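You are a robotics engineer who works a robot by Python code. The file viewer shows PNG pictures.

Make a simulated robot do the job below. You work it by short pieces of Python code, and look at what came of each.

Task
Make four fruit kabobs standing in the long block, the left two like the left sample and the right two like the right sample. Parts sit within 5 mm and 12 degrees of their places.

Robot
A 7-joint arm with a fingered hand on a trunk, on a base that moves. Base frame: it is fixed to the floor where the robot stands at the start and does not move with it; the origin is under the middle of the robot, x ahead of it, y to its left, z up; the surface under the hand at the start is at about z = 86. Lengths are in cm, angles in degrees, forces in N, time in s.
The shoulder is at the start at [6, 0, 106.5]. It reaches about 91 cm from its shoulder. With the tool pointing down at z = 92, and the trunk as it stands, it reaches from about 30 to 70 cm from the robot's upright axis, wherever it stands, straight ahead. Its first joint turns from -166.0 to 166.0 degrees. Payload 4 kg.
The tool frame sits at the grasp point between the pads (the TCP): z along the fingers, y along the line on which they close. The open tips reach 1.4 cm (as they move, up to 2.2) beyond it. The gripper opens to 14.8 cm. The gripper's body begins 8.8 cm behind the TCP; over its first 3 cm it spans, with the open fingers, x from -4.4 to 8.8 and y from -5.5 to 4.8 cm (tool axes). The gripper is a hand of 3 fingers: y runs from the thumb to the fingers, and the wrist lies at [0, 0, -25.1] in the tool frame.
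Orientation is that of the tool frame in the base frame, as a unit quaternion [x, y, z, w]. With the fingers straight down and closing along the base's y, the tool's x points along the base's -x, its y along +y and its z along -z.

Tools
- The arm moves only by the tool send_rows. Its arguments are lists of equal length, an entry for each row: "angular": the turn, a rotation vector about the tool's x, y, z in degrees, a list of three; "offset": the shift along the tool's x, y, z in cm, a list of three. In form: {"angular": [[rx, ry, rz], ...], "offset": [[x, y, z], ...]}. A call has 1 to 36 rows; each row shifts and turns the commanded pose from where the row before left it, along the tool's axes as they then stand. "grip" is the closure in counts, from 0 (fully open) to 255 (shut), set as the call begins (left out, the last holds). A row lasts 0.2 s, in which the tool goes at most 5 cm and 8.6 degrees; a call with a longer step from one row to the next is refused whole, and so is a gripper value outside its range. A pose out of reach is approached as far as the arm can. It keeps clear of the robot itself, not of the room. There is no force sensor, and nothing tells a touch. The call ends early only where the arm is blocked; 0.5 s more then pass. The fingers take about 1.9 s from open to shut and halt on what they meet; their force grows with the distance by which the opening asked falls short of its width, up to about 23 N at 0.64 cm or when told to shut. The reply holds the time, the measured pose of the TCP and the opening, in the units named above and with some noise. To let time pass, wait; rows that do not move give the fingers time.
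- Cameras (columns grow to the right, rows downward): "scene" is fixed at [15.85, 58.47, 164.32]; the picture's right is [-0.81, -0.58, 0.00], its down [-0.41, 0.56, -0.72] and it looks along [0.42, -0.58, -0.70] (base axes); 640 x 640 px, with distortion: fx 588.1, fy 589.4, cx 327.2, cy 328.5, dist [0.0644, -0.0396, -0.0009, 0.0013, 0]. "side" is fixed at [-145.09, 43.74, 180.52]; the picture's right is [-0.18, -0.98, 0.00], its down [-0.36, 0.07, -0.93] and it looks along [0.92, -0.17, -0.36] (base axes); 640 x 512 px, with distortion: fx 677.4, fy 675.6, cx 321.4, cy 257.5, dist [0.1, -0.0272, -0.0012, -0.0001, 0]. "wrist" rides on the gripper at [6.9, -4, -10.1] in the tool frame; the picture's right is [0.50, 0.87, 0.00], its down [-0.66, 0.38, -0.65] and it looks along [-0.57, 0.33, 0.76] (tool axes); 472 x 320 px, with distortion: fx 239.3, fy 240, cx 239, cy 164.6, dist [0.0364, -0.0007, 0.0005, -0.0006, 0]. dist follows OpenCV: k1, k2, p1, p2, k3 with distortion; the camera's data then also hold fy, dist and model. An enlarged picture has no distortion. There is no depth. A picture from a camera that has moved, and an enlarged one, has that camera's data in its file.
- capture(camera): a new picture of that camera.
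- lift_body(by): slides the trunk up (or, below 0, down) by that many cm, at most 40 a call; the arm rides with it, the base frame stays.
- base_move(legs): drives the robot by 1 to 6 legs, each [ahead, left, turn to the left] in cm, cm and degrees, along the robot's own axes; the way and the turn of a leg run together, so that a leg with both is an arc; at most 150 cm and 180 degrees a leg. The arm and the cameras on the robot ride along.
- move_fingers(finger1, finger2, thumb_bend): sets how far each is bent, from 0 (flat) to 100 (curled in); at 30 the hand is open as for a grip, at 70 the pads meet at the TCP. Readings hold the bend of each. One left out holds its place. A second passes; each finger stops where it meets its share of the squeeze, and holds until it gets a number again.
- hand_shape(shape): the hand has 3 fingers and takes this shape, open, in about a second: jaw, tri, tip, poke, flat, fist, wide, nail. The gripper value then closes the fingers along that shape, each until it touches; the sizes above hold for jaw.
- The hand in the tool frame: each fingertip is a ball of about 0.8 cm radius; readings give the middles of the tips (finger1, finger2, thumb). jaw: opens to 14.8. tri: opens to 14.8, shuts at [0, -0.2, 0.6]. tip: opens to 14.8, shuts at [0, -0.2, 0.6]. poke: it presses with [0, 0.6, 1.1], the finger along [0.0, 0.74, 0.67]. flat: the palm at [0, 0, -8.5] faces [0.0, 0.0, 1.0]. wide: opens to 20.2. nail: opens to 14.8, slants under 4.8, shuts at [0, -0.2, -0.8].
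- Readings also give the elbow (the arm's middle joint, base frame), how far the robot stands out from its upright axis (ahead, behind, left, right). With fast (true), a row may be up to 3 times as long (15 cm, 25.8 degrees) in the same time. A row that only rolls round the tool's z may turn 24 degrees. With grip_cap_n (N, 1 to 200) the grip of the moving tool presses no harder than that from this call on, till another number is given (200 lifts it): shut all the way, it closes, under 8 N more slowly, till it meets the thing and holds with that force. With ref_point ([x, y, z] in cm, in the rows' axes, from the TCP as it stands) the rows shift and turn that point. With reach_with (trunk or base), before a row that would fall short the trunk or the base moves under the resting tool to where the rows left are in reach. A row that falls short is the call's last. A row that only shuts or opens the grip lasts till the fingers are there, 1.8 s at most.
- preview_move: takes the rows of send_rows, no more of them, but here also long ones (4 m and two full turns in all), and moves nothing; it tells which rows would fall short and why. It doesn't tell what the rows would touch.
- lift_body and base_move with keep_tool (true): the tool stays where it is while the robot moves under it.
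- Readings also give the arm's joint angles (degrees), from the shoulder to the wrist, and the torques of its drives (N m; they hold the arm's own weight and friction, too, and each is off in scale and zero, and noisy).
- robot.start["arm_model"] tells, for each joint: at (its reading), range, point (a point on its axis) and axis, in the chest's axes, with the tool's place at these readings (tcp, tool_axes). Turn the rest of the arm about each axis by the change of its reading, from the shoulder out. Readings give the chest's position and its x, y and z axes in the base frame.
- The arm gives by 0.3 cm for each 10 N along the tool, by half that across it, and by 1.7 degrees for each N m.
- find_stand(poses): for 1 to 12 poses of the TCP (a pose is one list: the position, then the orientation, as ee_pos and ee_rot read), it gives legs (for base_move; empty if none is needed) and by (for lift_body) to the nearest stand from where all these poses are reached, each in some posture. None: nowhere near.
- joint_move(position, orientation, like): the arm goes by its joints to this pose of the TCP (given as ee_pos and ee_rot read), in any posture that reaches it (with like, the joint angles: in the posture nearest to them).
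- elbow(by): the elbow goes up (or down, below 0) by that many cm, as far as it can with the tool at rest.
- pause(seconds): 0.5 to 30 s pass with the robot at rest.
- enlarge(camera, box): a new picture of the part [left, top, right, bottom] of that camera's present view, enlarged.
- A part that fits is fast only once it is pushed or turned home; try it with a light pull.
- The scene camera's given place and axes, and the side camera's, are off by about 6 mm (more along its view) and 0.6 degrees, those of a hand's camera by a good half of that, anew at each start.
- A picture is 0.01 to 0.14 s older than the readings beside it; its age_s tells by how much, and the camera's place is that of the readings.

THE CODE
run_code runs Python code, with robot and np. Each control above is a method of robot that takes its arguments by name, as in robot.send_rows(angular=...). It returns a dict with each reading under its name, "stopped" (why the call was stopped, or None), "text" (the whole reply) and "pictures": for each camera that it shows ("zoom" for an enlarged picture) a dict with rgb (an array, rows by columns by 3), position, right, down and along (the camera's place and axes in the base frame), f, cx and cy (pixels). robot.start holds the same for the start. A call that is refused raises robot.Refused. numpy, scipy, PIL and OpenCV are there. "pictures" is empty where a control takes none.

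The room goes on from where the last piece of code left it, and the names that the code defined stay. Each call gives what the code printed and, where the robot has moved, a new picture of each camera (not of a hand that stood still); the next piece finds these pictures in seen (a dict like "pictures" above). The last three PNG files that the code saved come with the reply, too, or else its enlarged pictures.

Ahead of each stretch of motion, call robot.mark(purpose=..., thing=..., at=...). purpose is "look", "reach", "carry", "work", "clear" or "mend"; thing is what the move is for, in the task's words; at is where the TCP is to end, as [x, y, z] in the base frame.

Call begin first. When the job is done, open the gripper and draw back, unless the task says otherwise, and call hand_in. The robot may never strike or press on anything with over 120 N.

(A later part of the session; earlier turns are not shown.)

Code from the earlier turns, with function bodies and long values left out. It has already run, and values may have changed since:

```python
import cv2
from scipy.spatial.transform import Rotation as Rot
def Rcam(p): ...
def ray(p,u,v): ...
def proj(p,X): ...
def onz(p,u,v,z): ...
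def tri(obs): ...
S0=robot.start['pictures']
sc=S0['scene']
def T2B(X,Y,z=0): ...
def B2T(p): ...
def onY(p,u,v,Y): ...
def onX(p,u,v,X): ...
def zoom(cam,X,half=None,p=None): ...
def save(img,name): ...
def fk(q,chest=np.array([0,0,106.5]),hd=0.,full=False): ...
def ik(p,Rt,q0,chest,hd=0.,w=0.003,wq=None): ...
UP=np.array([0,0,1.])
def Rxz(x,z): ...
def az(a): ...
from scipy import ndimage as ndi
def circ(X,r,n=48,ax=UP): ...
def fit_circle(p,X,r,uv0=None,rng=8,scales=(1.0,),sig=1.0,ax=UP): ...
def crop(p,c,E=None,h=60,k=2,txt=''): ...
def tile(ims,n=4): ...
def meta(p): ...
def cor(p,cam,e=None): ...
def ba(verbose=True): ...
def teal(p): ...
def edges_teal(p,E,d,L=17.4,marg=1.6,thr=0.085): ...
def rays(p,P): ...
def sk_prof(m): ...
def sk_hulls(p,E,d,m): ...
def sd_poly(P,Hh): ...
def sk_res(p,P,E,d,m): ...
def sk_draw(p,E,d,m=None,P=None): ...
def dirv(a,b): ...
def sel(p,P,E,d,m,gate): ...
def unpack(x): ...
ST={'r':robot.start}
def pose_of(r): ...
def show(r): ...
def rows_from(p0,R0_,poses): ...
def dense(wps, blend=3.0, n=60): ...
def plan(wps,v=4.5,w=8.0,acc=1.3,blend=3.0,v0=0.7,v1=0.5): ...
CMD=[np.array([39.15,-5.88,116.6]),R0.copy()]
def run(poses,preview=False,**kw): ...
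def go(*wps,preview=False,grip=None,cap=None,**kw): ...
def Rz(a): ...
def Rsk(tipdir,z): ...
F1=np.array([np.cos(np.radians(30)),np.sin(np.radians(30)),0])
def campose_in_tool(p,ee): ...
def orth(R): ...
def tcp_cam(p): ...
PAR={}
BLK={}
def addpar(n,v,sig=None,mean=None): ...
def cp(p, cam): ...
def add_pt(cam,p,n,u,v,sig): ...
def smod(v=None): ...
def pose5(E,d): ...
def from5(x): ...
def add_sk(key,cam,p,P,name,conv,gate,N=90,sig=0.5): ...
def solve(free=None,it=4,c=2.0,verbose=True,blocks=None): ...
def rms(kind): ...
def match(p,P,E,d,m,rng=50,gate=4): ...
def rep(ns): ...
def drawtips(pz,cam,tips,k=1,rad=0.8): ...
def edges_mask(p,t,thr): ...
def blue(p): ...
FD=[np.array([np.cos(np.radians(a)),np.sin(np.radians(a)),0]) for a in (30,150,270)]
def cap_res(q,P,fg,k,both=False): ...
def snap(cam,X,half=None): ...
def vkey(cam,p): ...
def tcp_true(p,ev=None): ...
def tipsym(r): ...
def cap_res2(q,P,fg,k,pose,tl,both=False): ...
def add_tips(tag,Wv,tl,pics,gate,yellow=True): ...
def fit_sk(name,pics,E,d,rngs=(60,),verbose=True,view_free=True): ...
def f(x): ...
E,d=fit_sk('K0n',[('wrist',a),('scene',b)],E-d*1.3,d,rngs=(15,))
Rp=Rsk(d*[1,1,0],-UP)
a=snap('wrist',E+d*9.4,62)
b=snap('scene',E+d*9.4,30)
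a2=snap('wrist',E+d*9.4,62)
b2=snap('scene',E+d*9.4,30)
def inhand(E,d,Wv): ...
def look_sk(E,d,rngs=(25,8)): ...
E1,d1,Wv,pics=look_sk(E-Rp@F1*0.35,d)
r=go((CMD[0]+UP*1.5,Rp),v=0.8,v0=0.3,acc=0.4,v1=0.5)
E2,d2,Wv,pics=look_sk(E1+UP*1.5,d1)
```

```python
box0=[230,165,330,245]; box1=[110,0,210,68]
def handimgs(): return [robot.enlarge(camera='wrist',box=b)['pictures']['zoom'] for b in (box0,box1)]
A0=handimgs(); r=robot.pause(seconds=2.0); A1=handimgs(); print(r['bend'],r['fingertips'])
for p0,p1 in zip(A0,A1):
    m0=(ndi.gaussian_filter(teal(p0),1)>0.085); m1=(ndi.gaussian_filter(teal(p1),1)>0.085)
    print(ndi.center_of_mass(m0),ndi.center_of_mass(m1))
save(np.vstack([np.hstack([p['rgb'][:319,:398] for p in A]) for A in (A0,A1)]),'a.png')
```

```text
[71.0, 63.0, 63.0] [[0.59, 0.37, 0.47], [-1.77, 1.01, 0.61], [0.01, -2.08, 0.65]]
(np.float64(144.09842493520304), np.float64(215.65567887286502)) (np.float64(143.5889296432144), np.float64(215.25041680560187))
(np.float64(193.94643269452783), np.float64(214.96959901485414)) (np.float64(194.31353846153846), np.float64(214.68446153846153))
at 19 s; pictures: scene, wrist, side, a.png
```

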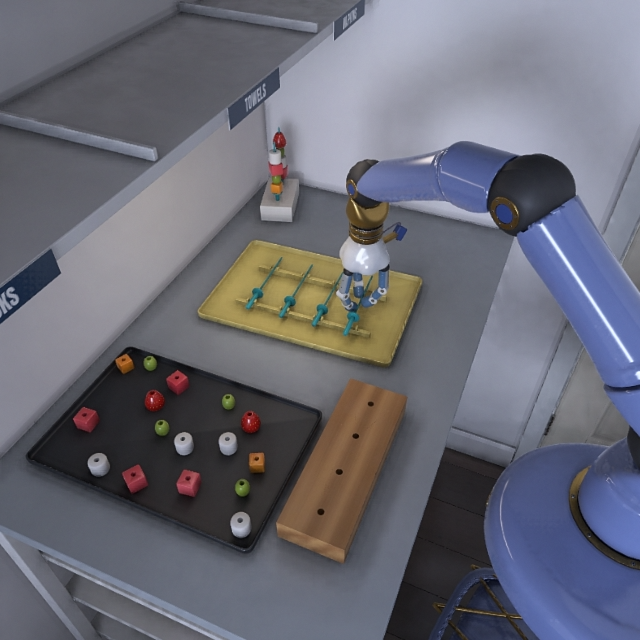

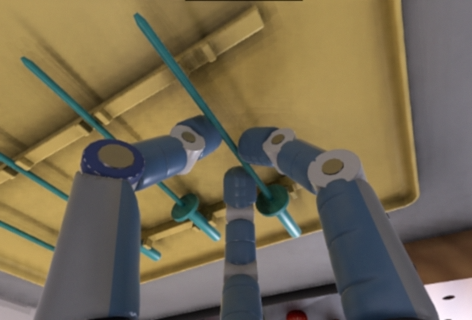

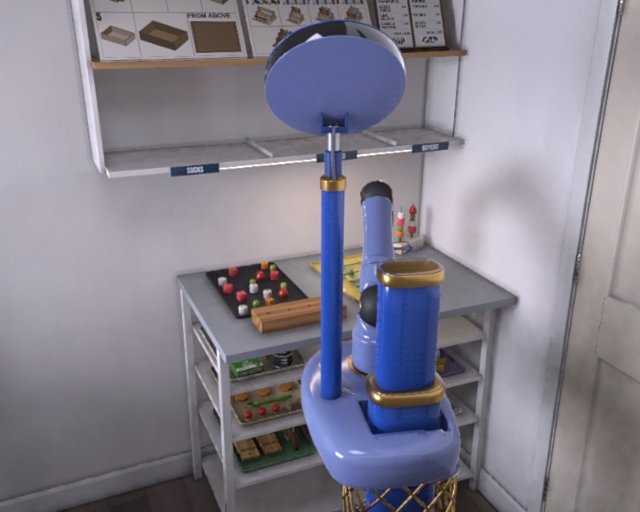

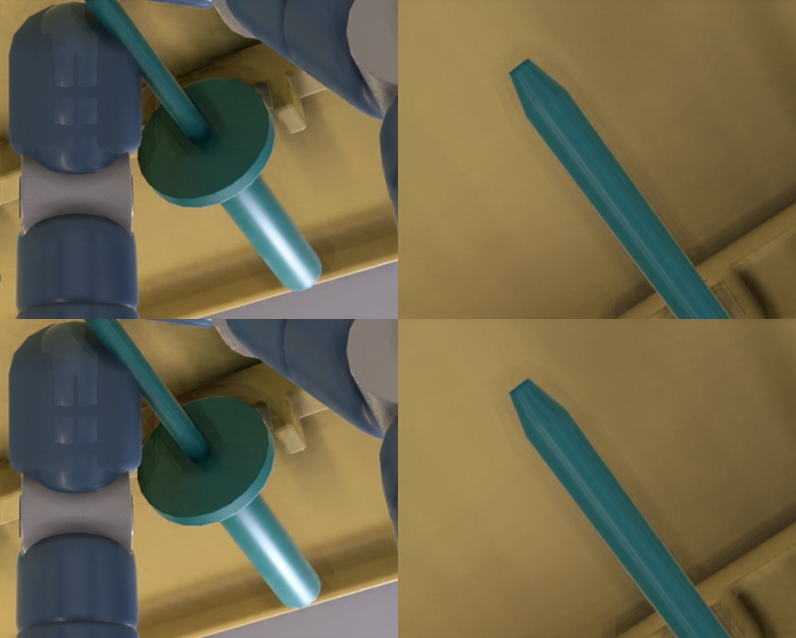

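```python
def hold_of(E,d,Wv):
    pt,Rt=tcp_cam(Wv); return Rt.T@(E-pt),Rt.T@d
def pose_for(e,dd,Et,a,up=UP):
    R=Rxz(az(a),up)@Rxz(UP,dd).T; return Et-R@e,R
def chest():
    r=ST['r']; ax=np.array(r['chest axes']); return np.array(r['chest position']),np.degrees(np.arctan2(ax[0][1],ax[0][0]))
def swing(p0,R0_,p1,R1,q0,qg,zmid,n=10,lift=True):
    # orientations as the joints would give them, the TCP on an arch
    ch,hd=chest(); wq=np.array([.1,.1,3,.1,.1,.1,.1])
    qa,_=ik(p0,R0_,np.array(q0,float),ch,hd,wq=wq); qb,e=ik(p1,R1,np.array(qg,float),ch,hd,wq=wq); W=[]
    for t in np.arange(1,n)/n:
        p,R=fk(qa+(qb-qa)*t,ch,hd); pl=p0+(p1-p0)*t; p[:2]=0.5*p[:2]+0.5*pl[:2]
        p[2]=pl[2]+(zmid-(p0[2]+p1[2])/2)*np.sin(np.pi*t)**0.8; W.append((p,R))
    return W,qa,qb,e
HANDPTS=[(np.array([0,0,z]),rr) for z,rr in ((-10,5.2),(-14,4.6),(-19,4.2),(-25.1,5.0))]+[(np.array([6.9,-4,-10.1]),2.2)]+[(FD[k]*rho+UP*z,1.15) for k in range(3) for rho,z in ((2,0.5),(3.4,-0.7),(4.9,-3))]
def check(poses,q0,hold=None,every=2):
    ch,hd=chest(); q=np.array(q0,float)
    for i,(p,R) in enumerate(poses):
        q,e=ik(p,R,q,ch,hd,wq=np.array([.1,.1,3,.1,.1,.1,.1]))
        if i%every and i<len(poses)-1: continue
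        low=min((p+R@c)[2]-rr for c,rr in HANDPTS); s=''
        if hold is not None: s='end %s tip %s'%(B2T(p+R@hold[0]).round(1),B2T(p+R@(hold[0]+hold[1]*17.1)).round(1))
        print(i,B2T(p).round(1),'wrist',B2T(p-R[:,2]*25.1).round(0),'low %.1f'%low,s,q.round(0),round(e,2))
e_h,d_h=hold_of(E2,d2,Wv); print(e_h,d_h)
p1,R1=pose_for(e_h,d_h,PAR['H1']+UP*1.5,90)
p0=CMD[0]+UP*3
W_,qa,qb,e=swing(p0,Rp,p1+UP*2,R1,r['joint angles'],[-5,50,0,120,80,92,-24],103)
wps=[(CMD[0],CMD[1]),(p0,Rp)]+W_+[(p1+UP*2,R1),(p1,R1)]
poses=plan(wps,v=4.0,w=7.5,blend=2.5); print(len(poses),qa,qb)
check(poses,r['joint angles'],(e_h,d_h))
print(run(poses[:36],preview=True)['text'])
```

```text
[-5.054  8.064  0.877] [ 0.513 -0.858 -0.032]
30 [  10.355   43.334   -9.2     72.417    6.964   64.783 -156.682] [ -0.551  36.322  -0.006 117.708  77.795  93.827  -5.558]
0 [ 55.2 -28.7  91.2] wrist [ 55. -29. 116.] low 89.6 end [ 54.9 -19.1  90.3] tip [ 55.7 -36.2  90.9] [  10.   44.   -9.   74.    7.   63. -157.] 0.0
2 [ 54.6 -26.   94.5] wrist [ 55. -28. 119.] low 92.7 end [ 55.8 -16.5  94.4] tip [ 53.9 -33.5  93.5] [  10.   42.   -9.   72.   10.   70. -148.] 0.0
4 [ 53.8 -22.1  96.5] wrist [ 55. -27. 121.] low 94.5 end [ 57.1 -13.2  97.4] tip [ 51.5 -29.1  94.8] [   9.   40.   -9.   73.   15.   77. -136.] 0.0
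6 [ 53.  -18.3  98.3] wrist [ 55. -27. 122.] low 96.0 end [ 58.2 -10.5  99.7] tip [ 49.  -24.5  96.1] [   9.   38.   -9.   74.   21.   82. -124.] 0.0
8 [ 52.1 -14.6  99.8] wrist [ 54. -26. 122.] low 97.3 end [ 59.   -8.1 101.3] tip [ 46.8 -19.5  97.5] [   8.   37.   -9.   76.   26.   86. -111.] 0.0
10 [ 51.3 -11.  101. ] wrist [ 54. -25. 122.] low 98.6 end [ 59.4  -6.1 102.1] tip [ 44.9 -14.6  99.1] [  7.  36.  -9.  79.  31.  90. -99.] 0.0
12 [ 50.5  -7.5 102.1] wrist [ 53. -24. 121.] low 99.8 end [ 59.5  -4.2 102.3] tip [ 43.3  -9.6 101. ] [  6.  34.  -9.  82.  36.  92. -86.] 0.0
14 [ 49.7  -4.1 103. ] wrist [ 53. -22. 120.] low 100.7 end [ 59.   -2.3 101.8] tip [ 42.1  -4.9 103. ] [  4.  33.  -9.  86.  41.  94. -74.] 0.0
16 [ 48.9  -0.8 103.6] wrist [ 52. -21. 118.] low 100.9 end [ 58.   -0.3 100.8] tip [ 41.4  -0.6 105. ] [  3.  33.  -9.  91.  47.  95. -62.] 0.0
18 [ 48.1   2.3 104. ] wrist [ 51. -19. 116.] low 100.7 end [56.5  1.9 99.5] tip [ 41.2   3.3 106.9] [  2.  32.  -9.  95.  52.  95. -51.] 0.0
20 [ 47.4   5.2 104.3] wrist [ 50. -18. 114.] low 100.1 end [54.6  4.3 98. ] tip [ 41.4   6.7 108.6] [ -0.  32.  -9. 100.  58.  96. -40.] 0.0
22 [ 46.8   8.  104.3] wrist [ 49. -16. 112.] low 99.4 end [52.3  7.1 96.6] tip [ 42.    9.7 110. ] [ -2.  32.  -9. 105.  64.  96. -30.] 0.0
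24 [ 46.1  10.6 104.1] wrist [ 48. -14. 109.] low 98.8 end [49.7 10.  95.3] tip [ 42.9  12.1 110.8] [ -4.  33.  -9. 110.  70.  97. -21.] 0.0
26 [ 45.6  13.1 103.6] wrist [ 46. -12. 106.] low 98.2 end [47.  13.1 94.2] tip [ 44.   14.1 111. ] [ -6.  35.  -9. 114.  76.  98. -12.] 0.0
28 [ 45.2  14.9 102.2] wrist [ 45. -10. 103.] low 96.9 end [45.  15.5 92.7] tip [ 45.   15.5 109.8] [ -8.  38.  -9. 118.  80.  98.  -8.] 0.0
29 [ 45.2  14.9 101.1] wrist [ 45. -10. 102.] low 95.8 end [45.  15.5 91.6] tip [ 45.   15.5 108.7] [ -8.  40.  -9. 117.  80.  98.  -9.] 0.0
every row is in reach
fingertips at the last pose, as now bent (base frame): [[41.2, 25.4, 101.1], [39.5, 25.1, 99.3], [39.4, 25.2, 102.9]]
at 19 s; pictures: scene, wrist, side
```

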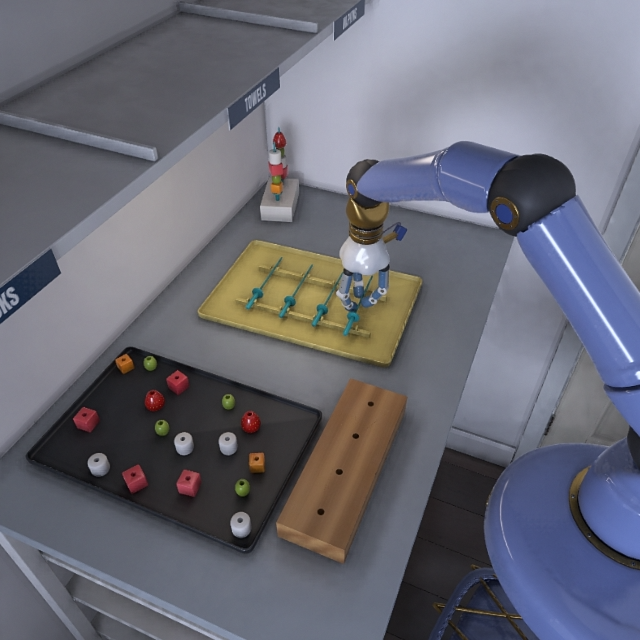

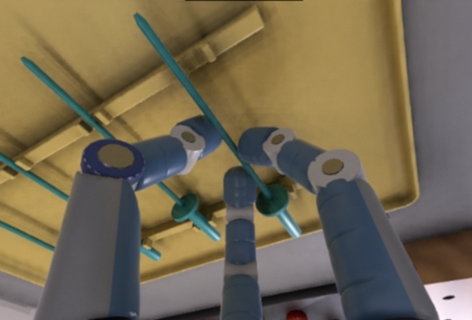

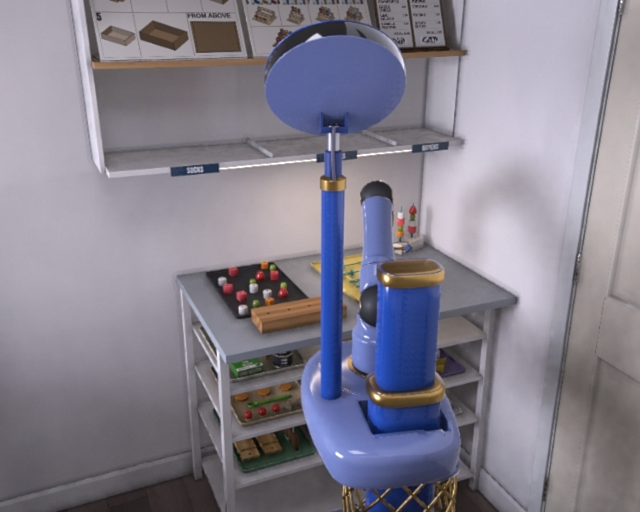

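```python
r=run(poses); show(r); print(CMD[0])
pt,Rt=pose_of(r)
E3,d3,Wv,pics=look_sk(pt+Rt@e_h,Rt@d_h,rngs=(40,10))
print(E3-PAR['H1'],d3)
```

```text
{'stopped': None, 'time': 24.9, 'ee_pos': [40.67, 24.99, 101.13], 'ee_rot': [-0.666, -0.268, -0.109, 0.688], 'gripper_width': 1.0, 'fingertips': [[0.64, 0.46, 0.44], [-1.77, 1.01, 0.61], [0.01, -2.08, 0.65]], 'joint angles': [-7.9, 39.8, -8.6, 117.4, 80.6, 97.9, -9.2], 'joint torques': [0.09, -14.91, -0.05, -3.26, 0.46, 0.8, -0.06], 'elbow': [30.14, 2.57, 129.93], 'chest position': [-0.03, 0.04, 106.45]}
[ 40.569  24.814 101.138]
tmp [40.205 25.469 91.525 -1.062  1.56 ] [0.006 0.008 0.007 0.028 0.001] {('tmp', 0): 1.85, ('tmp', 1): 1.39, ('tmp', 2): 2.11, ('tmp', 3): 3.64}
{'s': np.float64(9.53), 'lat': np.float64(-0.18), 'z': np.float64(0.52), 'yaw': np.float64(1.0), 'pitch': np.float64(-2.3)}
[-0.045  0.146  1.425] [ 0.005 -0.009  1.   ]
at 25 s; pictures: scene, wrist, side, a.png, b.png
```

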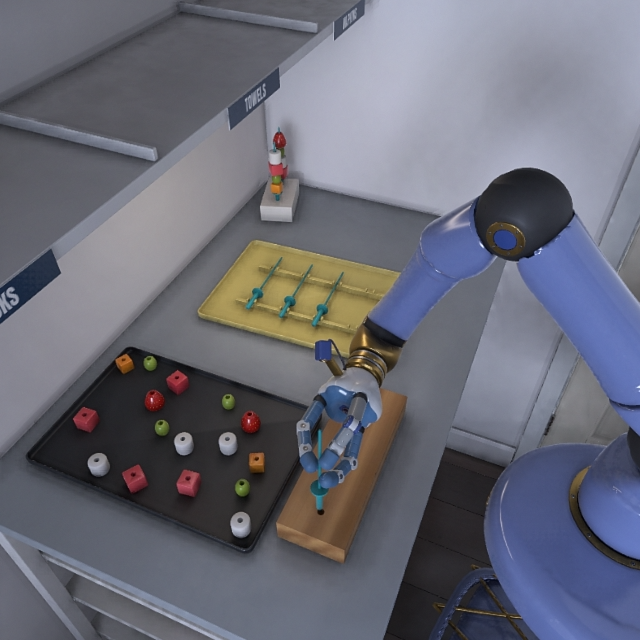

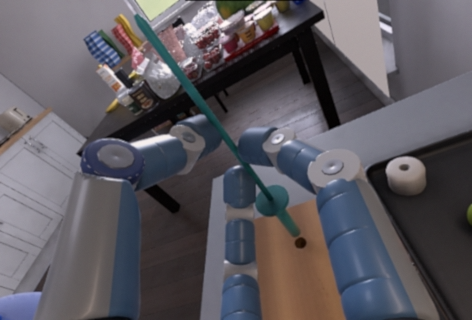

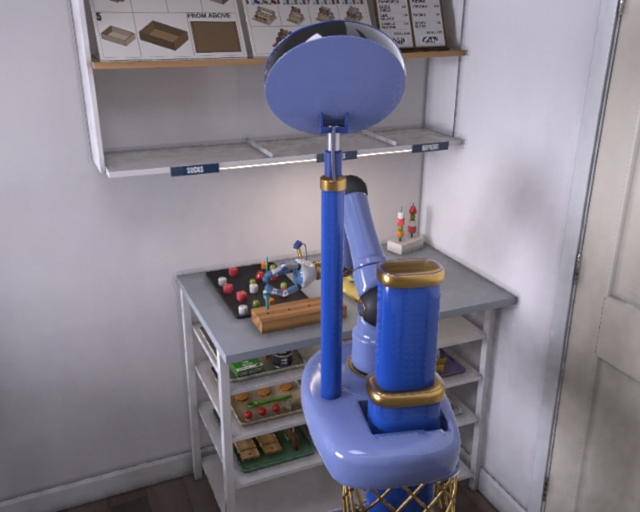

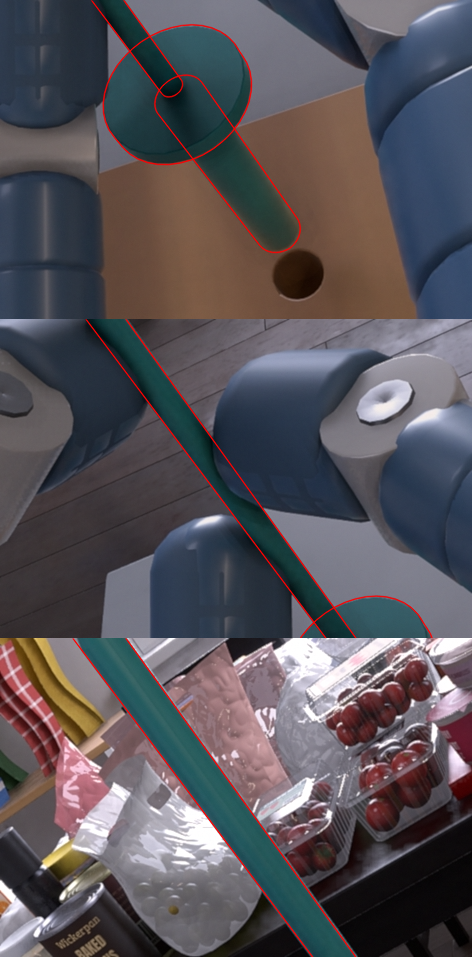

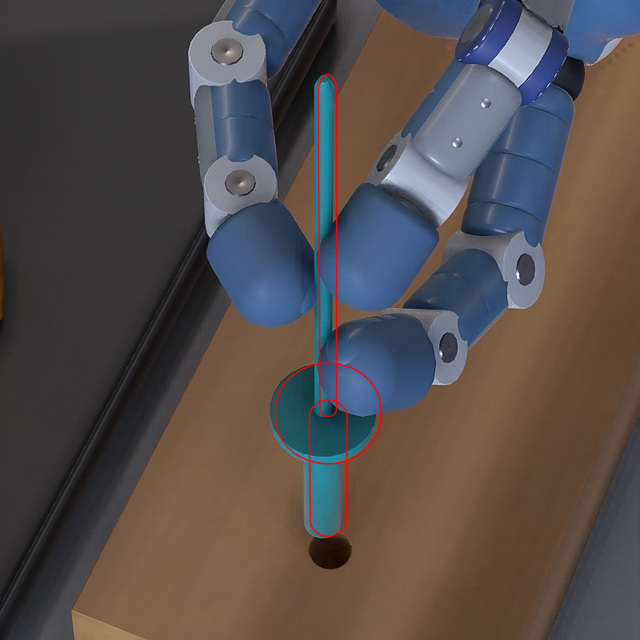

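```python
def fit_sk2(name,pics,E,d,extra_free=(),rngs=(25,8),glob=False,keep=False):
    PAR[name]=pose5(E,d) if abs(d[2])<0.7 else np.r_[E,d[0]/d[2],d[1]/d[2]]
    conv=from5 if abs(d[2])<0.7 else up5
    ED=[edges_teal(p,None,None) for c,p in pics]
    for stage,(gate,c) in enumerate([(None,100)]*len(rngs)+[(5,4),(2.5,2)]):
        for j,((cam,p),P) in enumerate(zip(pics,ED)):
            k=('sk',name,j)
            if gate is None: add_sk(k,cam,p,match(cp(p,cam),P,*conv(PAR[name]),smod(),rng=rngs[stage],gate=5),name,conv,1e3)
            else: add_sk(k,cam,p,P,name,conv,gate)
        SD=solve(free=None if (glob and stage>=len(rngs)-1) else [name]+list(extra_free),it=3,c=c if not glob else min(c,6),verbose=False)
    rr={k[1]:v for k,v in rms('sk').items() if k[0]==name}
    if not keep:
        for k in [k for k in BLK if k[:2]==('sk',name)]: del BLK[k]
    return (*conv(PAR[name]),SD,rr)
def up5(x): v=np.array([x[3],x[4],1.]); return x[:3],v/np.linalg.norm(v)
def add_hole(p,cam,n,rad,rng=20,sig=0.5,scales=(0.95,1,1.05)):
    c,s,scv,Eo=fit_circle(cp(p,cam),PAR[n],rad,rng=rng,scales=scales); add_pt(cam,p,n,c[0],c[1],sig); return crop(p,c,Eo,h=50,k=2,txt='%s %s %.2f'%(n,cam,s))
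ims=[add_hole(pics[0][1],'wrist','H1',0.485)]
pw=zoom('wrist',PAR['W4'],None,cp(Wv,'wrist')); ims.append(add_hole(pw,'wrist','W4',0.38,sig=1.0))
ps=zoom('side',E3+UP*5,None,cp(S0['side'],'side')); pics.append(('side',ps))
E3,d3,SD,rr=fit_sk2('I1',pics,E3,d3,glob=True,keep=True); print(rr)
rep(['scene','side','wrist','SM','I1','H1','H2','H3','H4']+[n for n in SD if n[0]=='v']); print({k:v for k,v in rms('pt').items() if v>1.5})
print('end - hole',E3-PAR['H1'],d3)
save(tile(ims,2),'a.png'); save(np.hstack([sk_draw(cp(p,c),E3,d3,smod())[:512] for c,p in pics[-2:]]),'b.png')
```

```text
{0: 1.62, 1: 1.32, 2: 2.08, 3: 1.09, 4: 1.57}
scene [ 0.097 -0.351 -0.046  0.084  0.236 -0.272] [0.106 0.113 0.144 0.059 0.058 0.049]
side [-0.097 -0.243 -0.19  -0.116  0.181 -0.125] [0.215 0.187 0.357 0.049 0.057 0.072]
wrist [-0.096 -0.166 -0.05   0.285  0.051  0.108] [0.017 0.022 0.03  0.074 0.067 0.064]
SM [17.154  4.674  0.303  0.423  1.184  0.185  0.204  0.3    0.127  0.092] [0.032 0.022 0.009 0.003 0.004 0.001 0.025 0.02  0.02  0.007]
I1 [40.245 25.546 91.389  0.005 -0.015] [0.045 0.053 0.048 0.002 0.002]
H1 [40.151 25.365 90.11 ] [0.045 0.052 0.045]
H2 [41.689 18.745 90.111] [0.042 0.046 0.045]
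H3 [43.225 12.135 90.11 ] [0.039 0.041 0.044]
H4 [44.76   5.522 90.107] [0.037 0.038 0.044]
v32.23_-9.80_126.66 [ 0.052 -0.025 -0.021  0.081 -0.006 -0.03 ] [0.043 0.041 0.043 0.067 0.064 0.058]
v59.01_-24.11_103.26 [-0.08  -0.003 -0.009 -0.003  0.083 -0.006] [0.038 0.038 0.035 0.063 0.062 0.055]
v58.91_-24.01_98.44 [ 0.08  -0.005  0.006 -0.017  0.026 -0.044] [0.038 0.039 0.035 0.063 0.061 0.056]
v46.54_16.18_108.28 [ 0.048  0.007 -0.027 -0.017  0.08  -0.046] [0.044 0.048 0.046 0.09  0.086 0.075]
{}
end - hole [0.094 0.181 1.279] [ 0.005 -0.015  1.   ]
at 25 s; pictures: a.png, b.png
```

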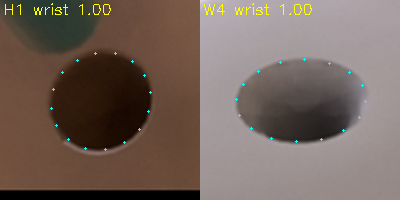

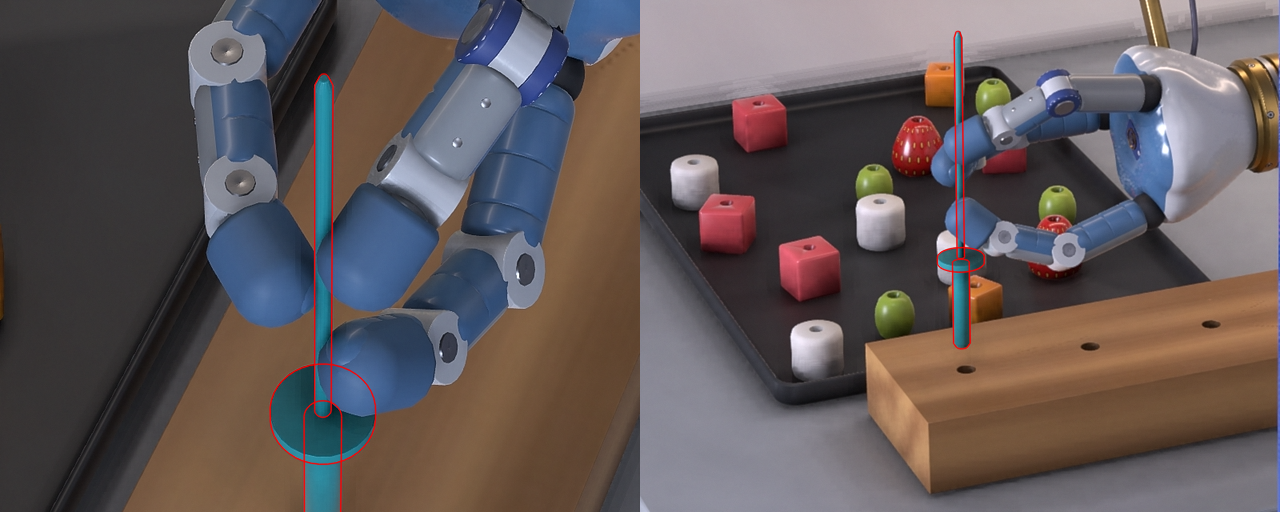

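```python
def moved(E,d,Et,dt=UP):
    ax=np.cross(d,dt); Rr=Rot.from_rotvec(ax/np.linalg.norm(ax)*np.arcsin(min(1,np.linalg.norm(ax)))).as_matrix() if np.linalg.norm(ax)>1e-9 else np.eye(3)
    return Et+Rr@(CMD[0]-E),Rr@CMD[1]
def look_ins(E,d,hn,side=True,rngs=(15,),name='tmp',keep=False):
    Wv=robot.capture(camera='wrist')['pictures']['wrist']; q=cp(Wv,'wrist'); pics=[]
    for s_ in (2.0,9,15):
        u,v=proj(q,E+d*s_)
        if 5<u<467 and 5<v<315: pics.append(('wrist',zoom('wrist',E+d*s_,50,q)))
    pics.append(('scene',zoom('scene',E+d*7.5,None,cp(sc,'scene'))))
    if side: pics.append(('side',zoom('side',E+d*7.5,None,cp(S0['side'],'side'))))
    E1,d1,SD,rr=fit_sk2(name,pics,E,d,extra_free=[vkey('wrist',Wv)],rngs=rngs,keep=keep)
    print(rr,'view err',PAR[vkey('wrist',Wv)]); print(inhand(*[(lambda a,b:(a,b))(E1,d1)][0],cor(meta(Wv),'wrist',PAR[vkey('wrist',Wv)]))); print('end - hole',E1-PAR[hn],'dir',d1,'sd',SD[name])
    ims=[]
    for c,p in [pics[0]]+[x for x in pics if x[0]!='wrist']:
        q=cp(p,c); im=sk_draw(q,E1,d1,smod()); cv2.polylines(im,[(proj(q,circ(PAR[hn],0.485))*16).astype(np.int32)],True,(0,255,0),1,cv2.LINE_AA,4)
        ims.append(crop({'rgb':im},proj(q,E1*0.5+PAR[hn]*0.5+UP*1.2),h=110,k=2))
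    save(np.hstack(ims),'a.png')
    return E1,d1,Wv
Et=PAR['H1']+UP*0.2
r=go(moved(E3,d3,Et),v=0.6,v0=0.3,v1=0.2); show(r)
E4,d4,Wv=look_ins(Et,UP,'H1')
```

```text
{'stopped': None, 'time': 25.8, 'ee_pos': [40.48, 24.87, 100.06], 'ee_rot': [-0.671, -0.27, -0.107, 0.682], 'gripper_width': 1.0, 'fingertips': [[0.64, 0.46, 0.44], [-1.77, 1.01, 0.61], [0.01, -2.08, 0.65]], 'joint angles': [-7.9, 40.6, -8.7, 117.6, 80.2, 97.0, -10.1], 'joint torques': [-0.18, -13.94, -0.07, -3.64, 0.39, 0.8, 0.01], 'elbow': [30.65, 2.79, 129.75], 'chest position': [-0.03, 0.04, 106.45]}
{0: 1.53, 1: 1.3, 2: 2.78, 3: 1.06, 4: 1.38} view err [ 0.002 -0.152  0.019  0.121  0.007 -0.021]
{'s': np.float64(9.62), 'lat': np.float64(-0.2), 'z': np.float64(0.56), 'yaw': np.float64(1.0), 'pitch': np.float64(-2.5)}
end - hole [-0.029 -0.079  0.268] dir [0.002 0.003 1.   ] sd [0.011 0.012 0.018 0.001 0.001]
at 26 s; pictures: scene, wrist, side, a.png
```

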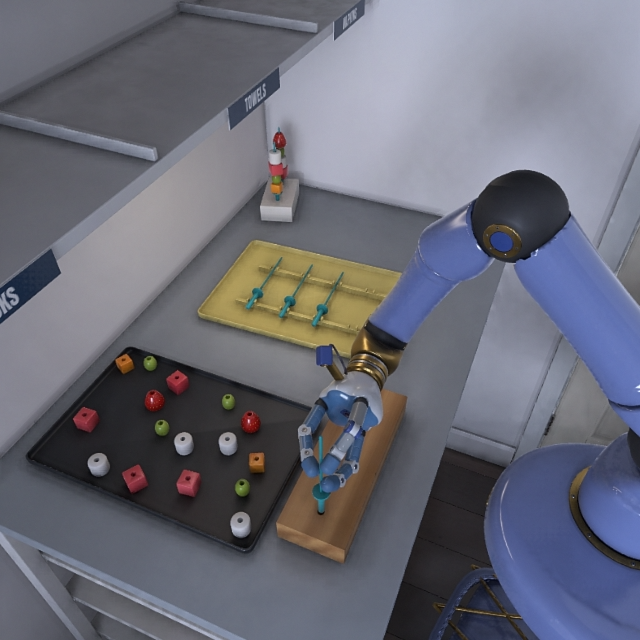

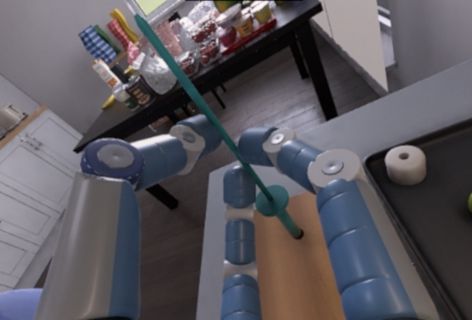

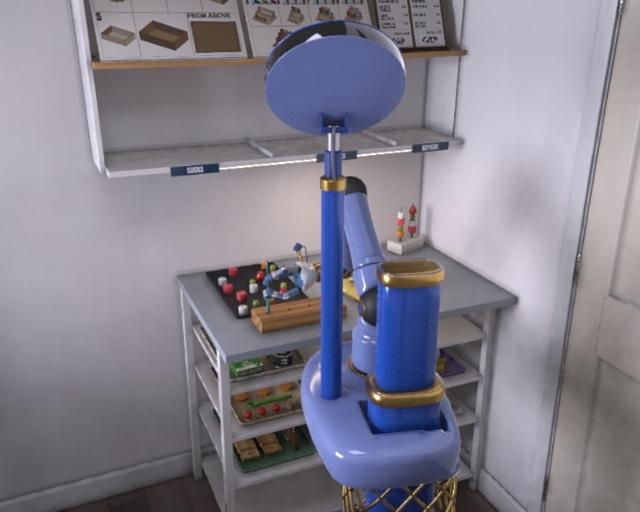

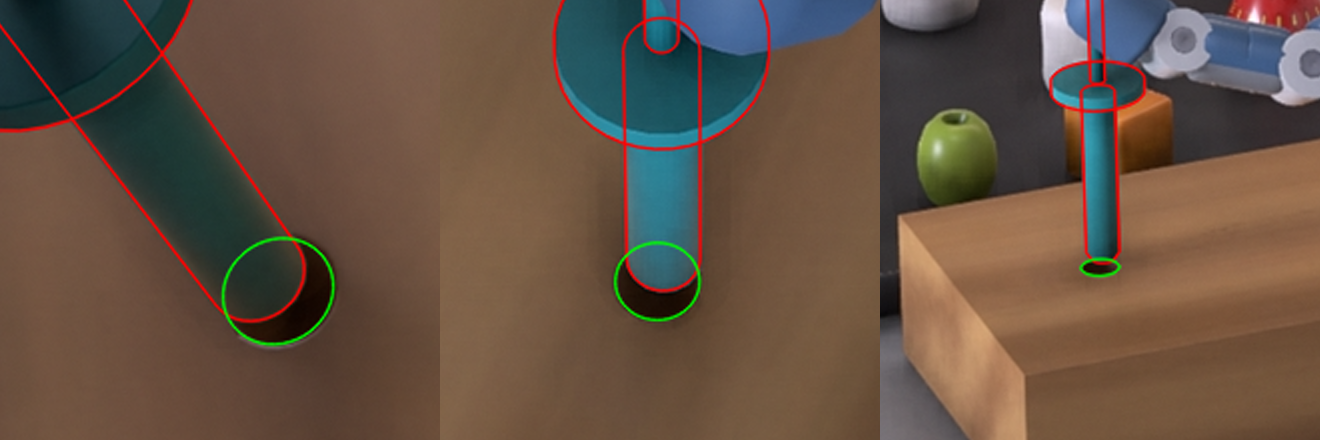

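```python
Et=PAR['H1']+np.array([-0.005,-0.015,0])
r=go(moved(E4,d4,Et+UP*0.05),moved(E4,d4,Et-UP*2.0),v=0.5,v0=0.2,v1=0.3,acc=0.2,blend=0.1); show(r)
E5,d5,Wv=look_ins(Et-UP*2.0,UP,'H1')
```

```text
{'stopped': None, 'time': 27.3, 'ee_pos': [40.48, 24.72, 97.67], 'ee_rot': [-0.669, -0.271, -0.111, 0.683], 'gripper_width': 1.0, 'fingertips': [[0.64, 0.46, 0.44], [-1.77, 1.01, 0.61], [0.01, -2.08, 0.65]], 'joint angles': [-7.4, 44.2, -8.2, 117.1, 80.2, 96.7, -13.6], 'joint torques': [0.17, -14.69, 0.05, -2.79, 0.32, 0.89, -0.02], 'elbow': [32.08, 2.55, 128.15], 'chest position': [-0.02, 0.04, 106.45]}
{0: 1.19, 1: 1.15, 2: 3.13, 3: 0.98, 4: 1.44} view err [-0.065  0.076  0.105 -0.032  0.025 -0.092]
{'s': np.float64(9.64), 'lat': np.float64(-0.21), 'z': np.float64(0.58), 'yaw': np.float64(0.6), 'pitch': np.float64(-3.0)}
end - hole [ 0.    -0.024 -1.953] dir [-0.01 -0.01  1.  ] sd [0.013 0.014 0.019 0.001 0.001]
at 27 s; pictures: scene, wrist, side, a.png
```

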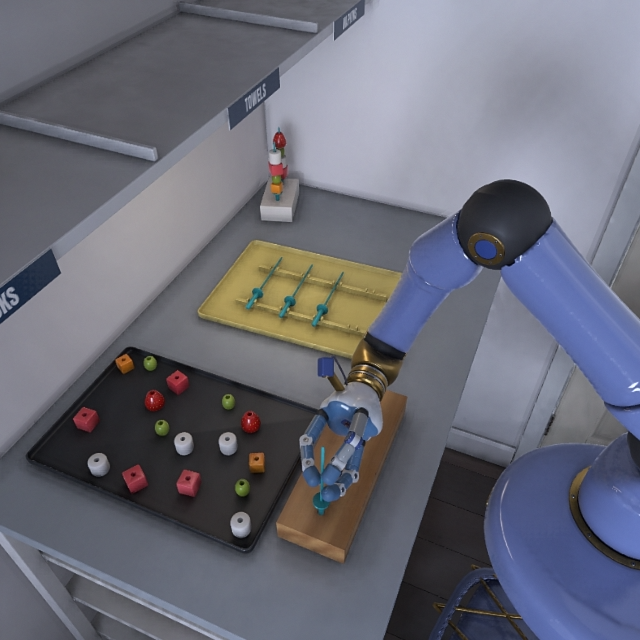

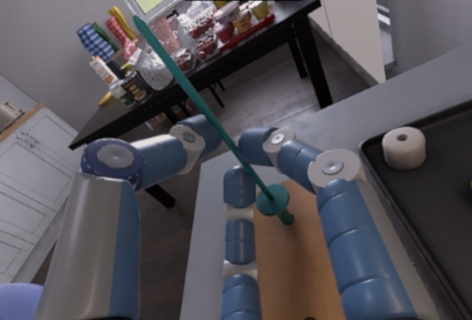

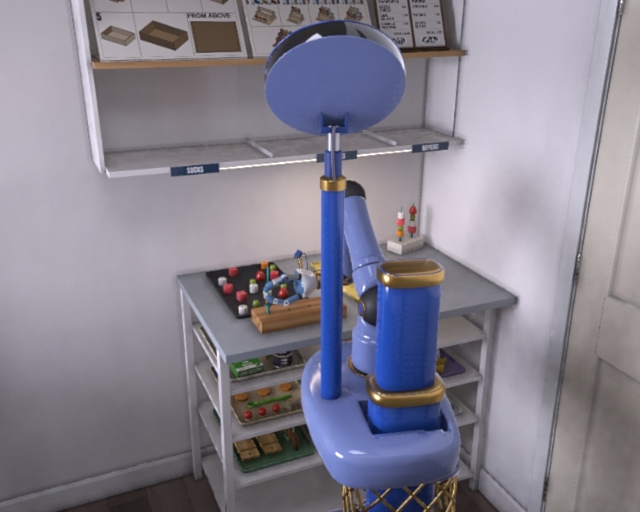

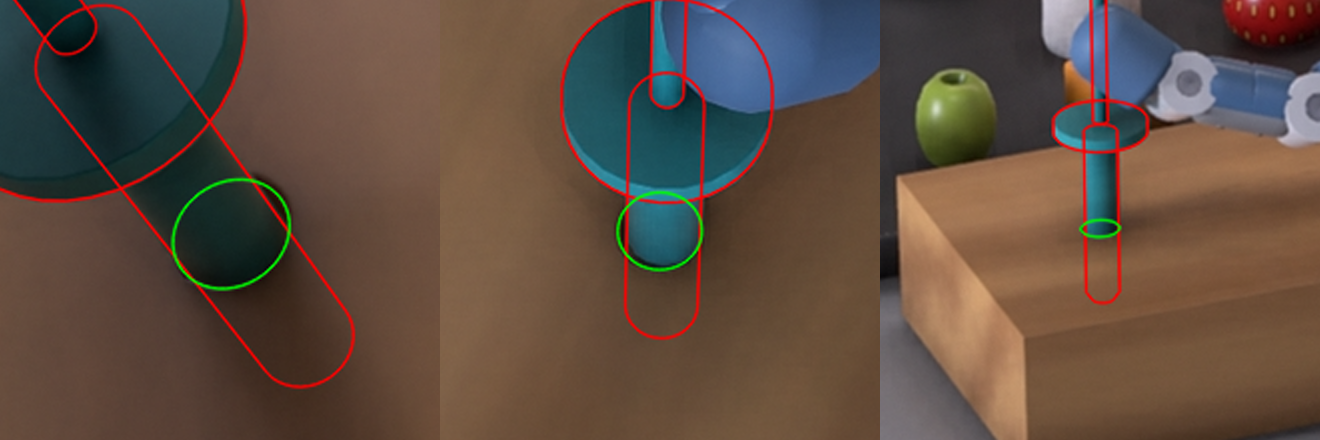

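```python
robot.mark(purpose='work',thing='skewer',at=(CMD[0]-UP*1.05).tolist())
r=go((CMD[0]+np.array([0.08,0.1,-1.05]),CMD[1]),v=0.4,v0=0.2,v1=0.15,acc=0.2); show(r)
E6,d6,Wv=look_ins(PAR['H1']-UP*2.8,UP,'H1')
```

```text
{'stopped': None, 'time': 28.4, 'ee_pos': [40.56, 25.01, 96.75], 'ee_rot': [-0.669, -0.272, -0.11, 0.683], 'gripper_width': 1.0, 'fingertips': [[0.64, 0.46, 0.44], [-1.77, 1.01, 0.61], [0.01, -2.08, 0.65]], 'joint angles': [-7.5, 45.8, -7.8, 116.4, 80.5, 96.3, -14.4], 'joint torques': [-0.31, -14.7, 0.37, -3.44, 0.35, 0.85, 0.02], 'elbow': [32.38, 2.7, 127.22], 'chest position': [-0.03, 0.04, 106.45]}
{0: 1.69, 1: 1.21, 2: 3.04, 3: 0.97, 4: 1.31} view err [ 0.189 -0.026  0.05   0.018  0.157 -0.034]
{'s': np.float64(9.64), 'lat': np.float64(-0.2), 'z': np.float64(0.57), 'yaw': np.float64(1.2), 'pitch': np.float64(-2.1)}
end - hole [ 0.025  0.046 -2.905] dir [-0.004  0.006  1.   ] sd [0.014 0.015 0.019 0.001 0.001]
at 28 s; pictures: scene, wrist, side, a.png
```

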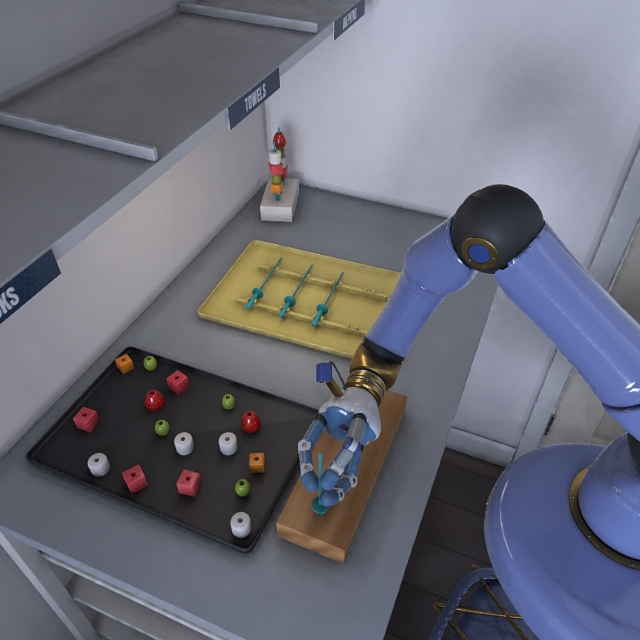

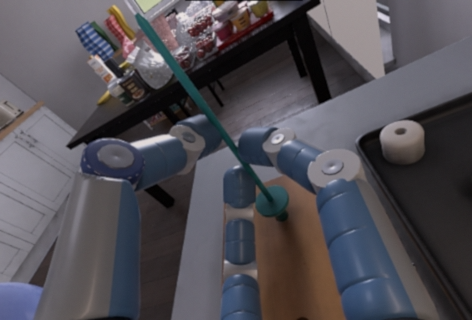

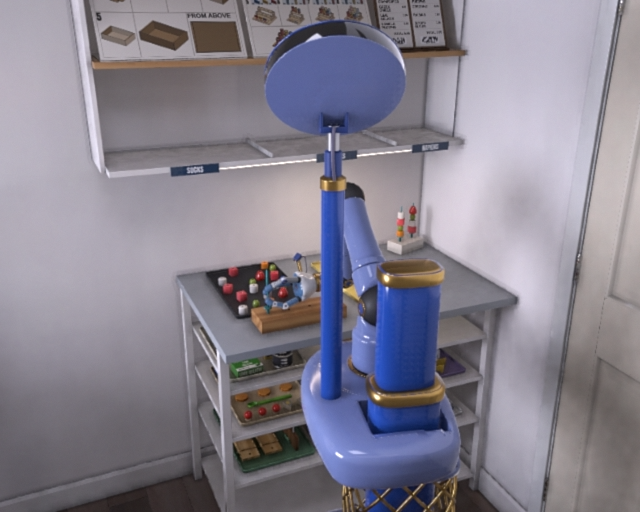

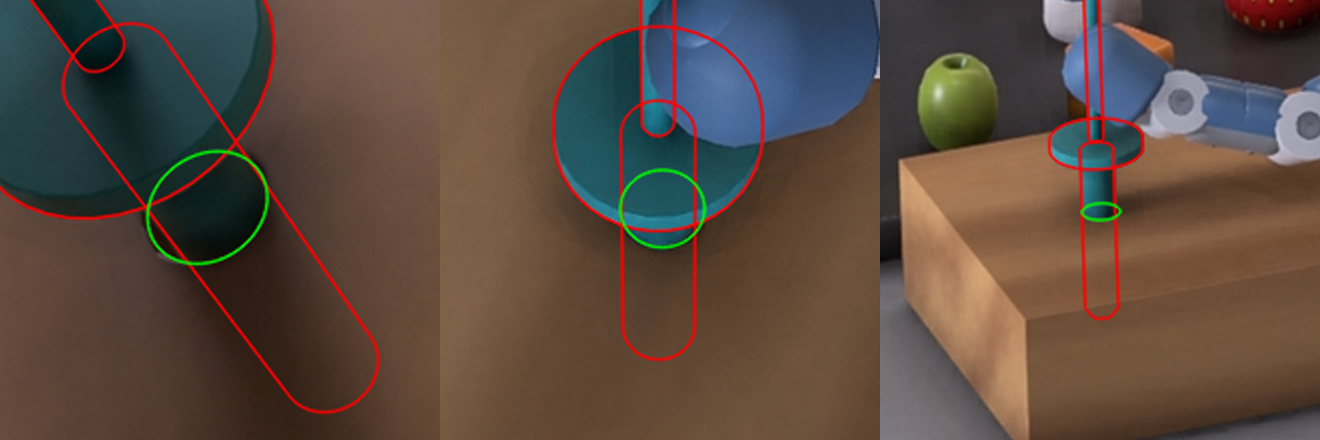

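```python
r=go((CMD[0]+np.array([0.0,-0.04,-0.4]),CMD[1]),v=0.2,v0=0.15,v1=0.15,acc=0.2); show(r)
E7,d7,Wv=look_ins(PAR['H1']-UP*3.1,UP,'H1')
```

```text
{'stopped': None, 'time': 29.2, 'ee_pos': [40.67, 24.87, 96.42], 'ee_rot': [-0.669, -0.272, -0.11, 0.683], 'gripper_width': 0.92, 'fingertips': [[0.56, 0.37, 0.38], [-1.76, 0.83, 0.63], [0.01, -2.08, 0.65]], 'joint angles': [-7.3, 46.4, -7.8, 116.0, 80.4, 96.3, -14.7], 'joint torques': [-0.12, -14.05, 0.14, -3.01, 0.25, 0.49, -0.09], 'elbow': [32.72, 2.89, 127.05], 'chest position': [-0.04, 0.03, 106.45]}
{0: 1.78, 1: 1.24, 2: 2.88, 3: 0.87, 4: 1.25} view err [ 0.09  -0.06   0.053  0.021  0.059  0.018]
{'s': np.float64(9.35), 'lat': np.float64(-0.23), 'z': np.float64(0.55), 'yaw': np.float64(1.5), 'pitch': np.float64(-2.8)}
end - hole [ 0.026  0.041 -2.961] dir [ 0.005 -0.005  1.   ] sd [0.014 0.016 0.019 0.001 0.001]
at 29 s; pictures: scene, wrist, side, a.png
```

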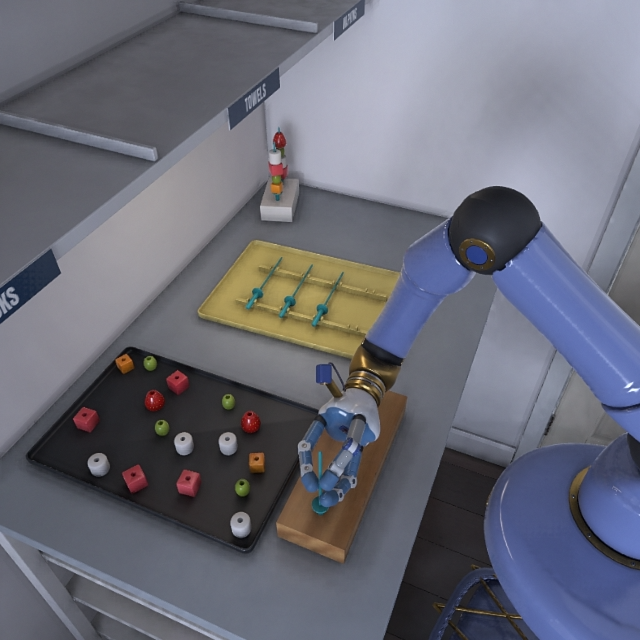

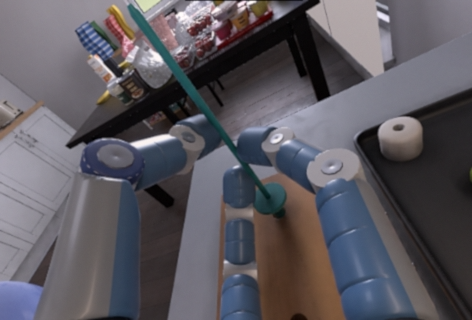

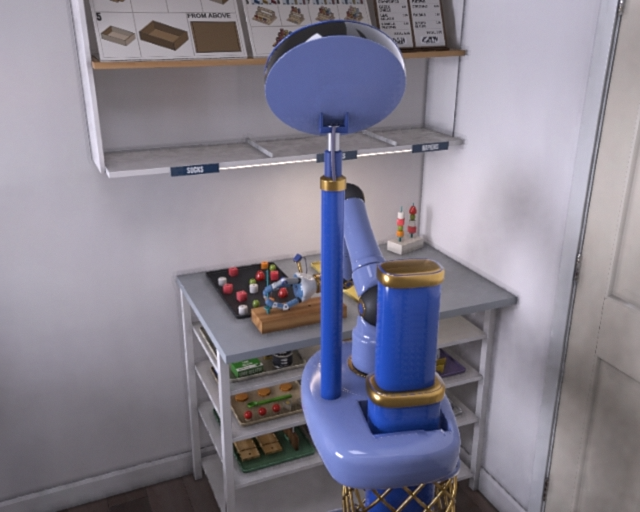

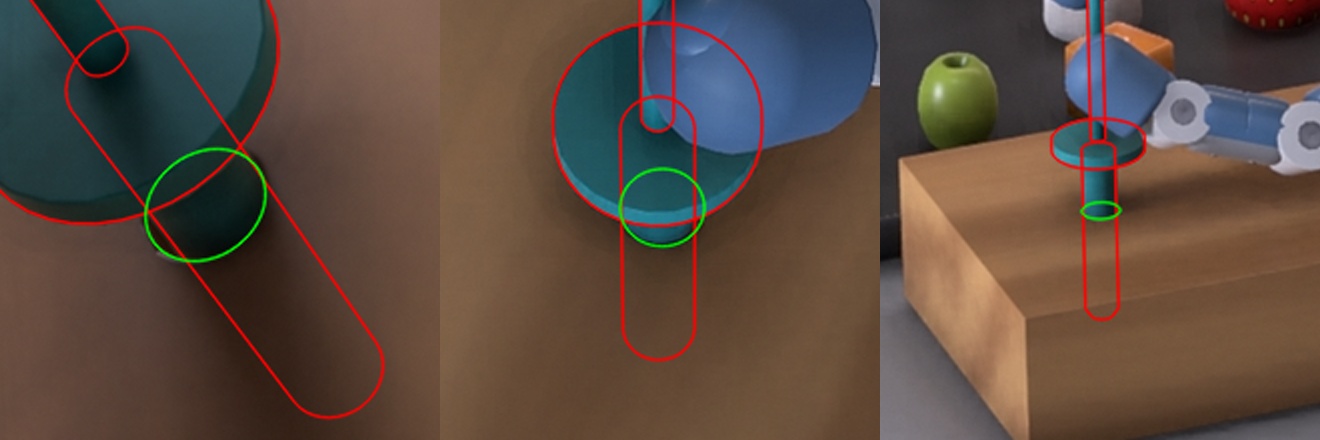

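```python
r=go((CMD[0]+np.array([0.0,0.0,0.45]),CMD[1]),v=0.25,v0=0.15,v1=0.15,acc=0.2); show(r)
E8,d8,Wv=look_ins(PAR['H1']-UP*2.8,UP,'H1')
p1_=zoom('scene',[98,-35,96],50,cp(sc,'scene')); p2_=zoom('side',[98,-35,96],None,cp(S0['side'],'side'))
Es=[]
for nm,X in (('R',np.array([99.0,-38.6,87.2])),('L',T2B(85.7,-53.6,87.2))):
    Es.append(fit_sk2('tmp',[('scene',p1_),('side',p2_)],X,UP,rngs=(20,8))); print(nm,Es[-1][0],Es[-1][1],Es[-1][3])
ims=[]
for c,p in (('scene',p1_),('side',p2_)):
    q=cp(p,c); q['rgb']=sk_draw(q,*Es[0][:2],smod()); ims.append(sk_draw(q,*Es[1][:2],smod()))
save(ims[0],'b.png'); save(ims[1],'c.png')
```

```text
{'stopped': None, 'time': 30.1, 'ee_pos': [40.62, 24.96, 96.77], 'ee_rot': [-0.669, -0.272, -0.11, 0.683], 'gripper_width': 0.93, 'fingertips': [[0.62, 0.31, 0.32], [-1.91, 0.86, 0.63], [0.01, -2.08, 0.65]], 'joint angles': [-7.3, 45.8, -7.8, 116.1, 80.3, 96.3, -14.2], 'joint torques': [0.12, -15.19, 0.05, -3.35, 0.29, 0.96, 0.01], 'elbow': [32.68, 2.84, 127.35], 'chest position': [-0.03, 0.04, 106.45]}
{0: 1.8, 1: 1.47, 2: 2.95, 3: 0.84, 4: 1.44} view err [ 0.004 -0.029  0.088  0.013  0.032 -0.021]
{'s': np.float64(9.41), 'lat': np.float64(-0.22), 'z': np.float64(0.55), 'yaw': np.float64(1.9), 'pitch': np.float64(-3.2)}
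end - hole [ 0.003  0.036 -2.691] dir [ 0.014 -0.009  1.   ] sd [0.014 0.015 0.02  0.001 0.001]
R [ 98.763 -38.534  87.241] [ 0.004 -0.005  1.   ] {0: 1.68, 1: 1.29}
L [ 95.317 -32.716  87.249] [ 0.003 -0.003  1.   ] {0: 1.36, 1: 1.37}
at 30 s; pictures: scene, wrist, side, a.png, b.png, c.png
```

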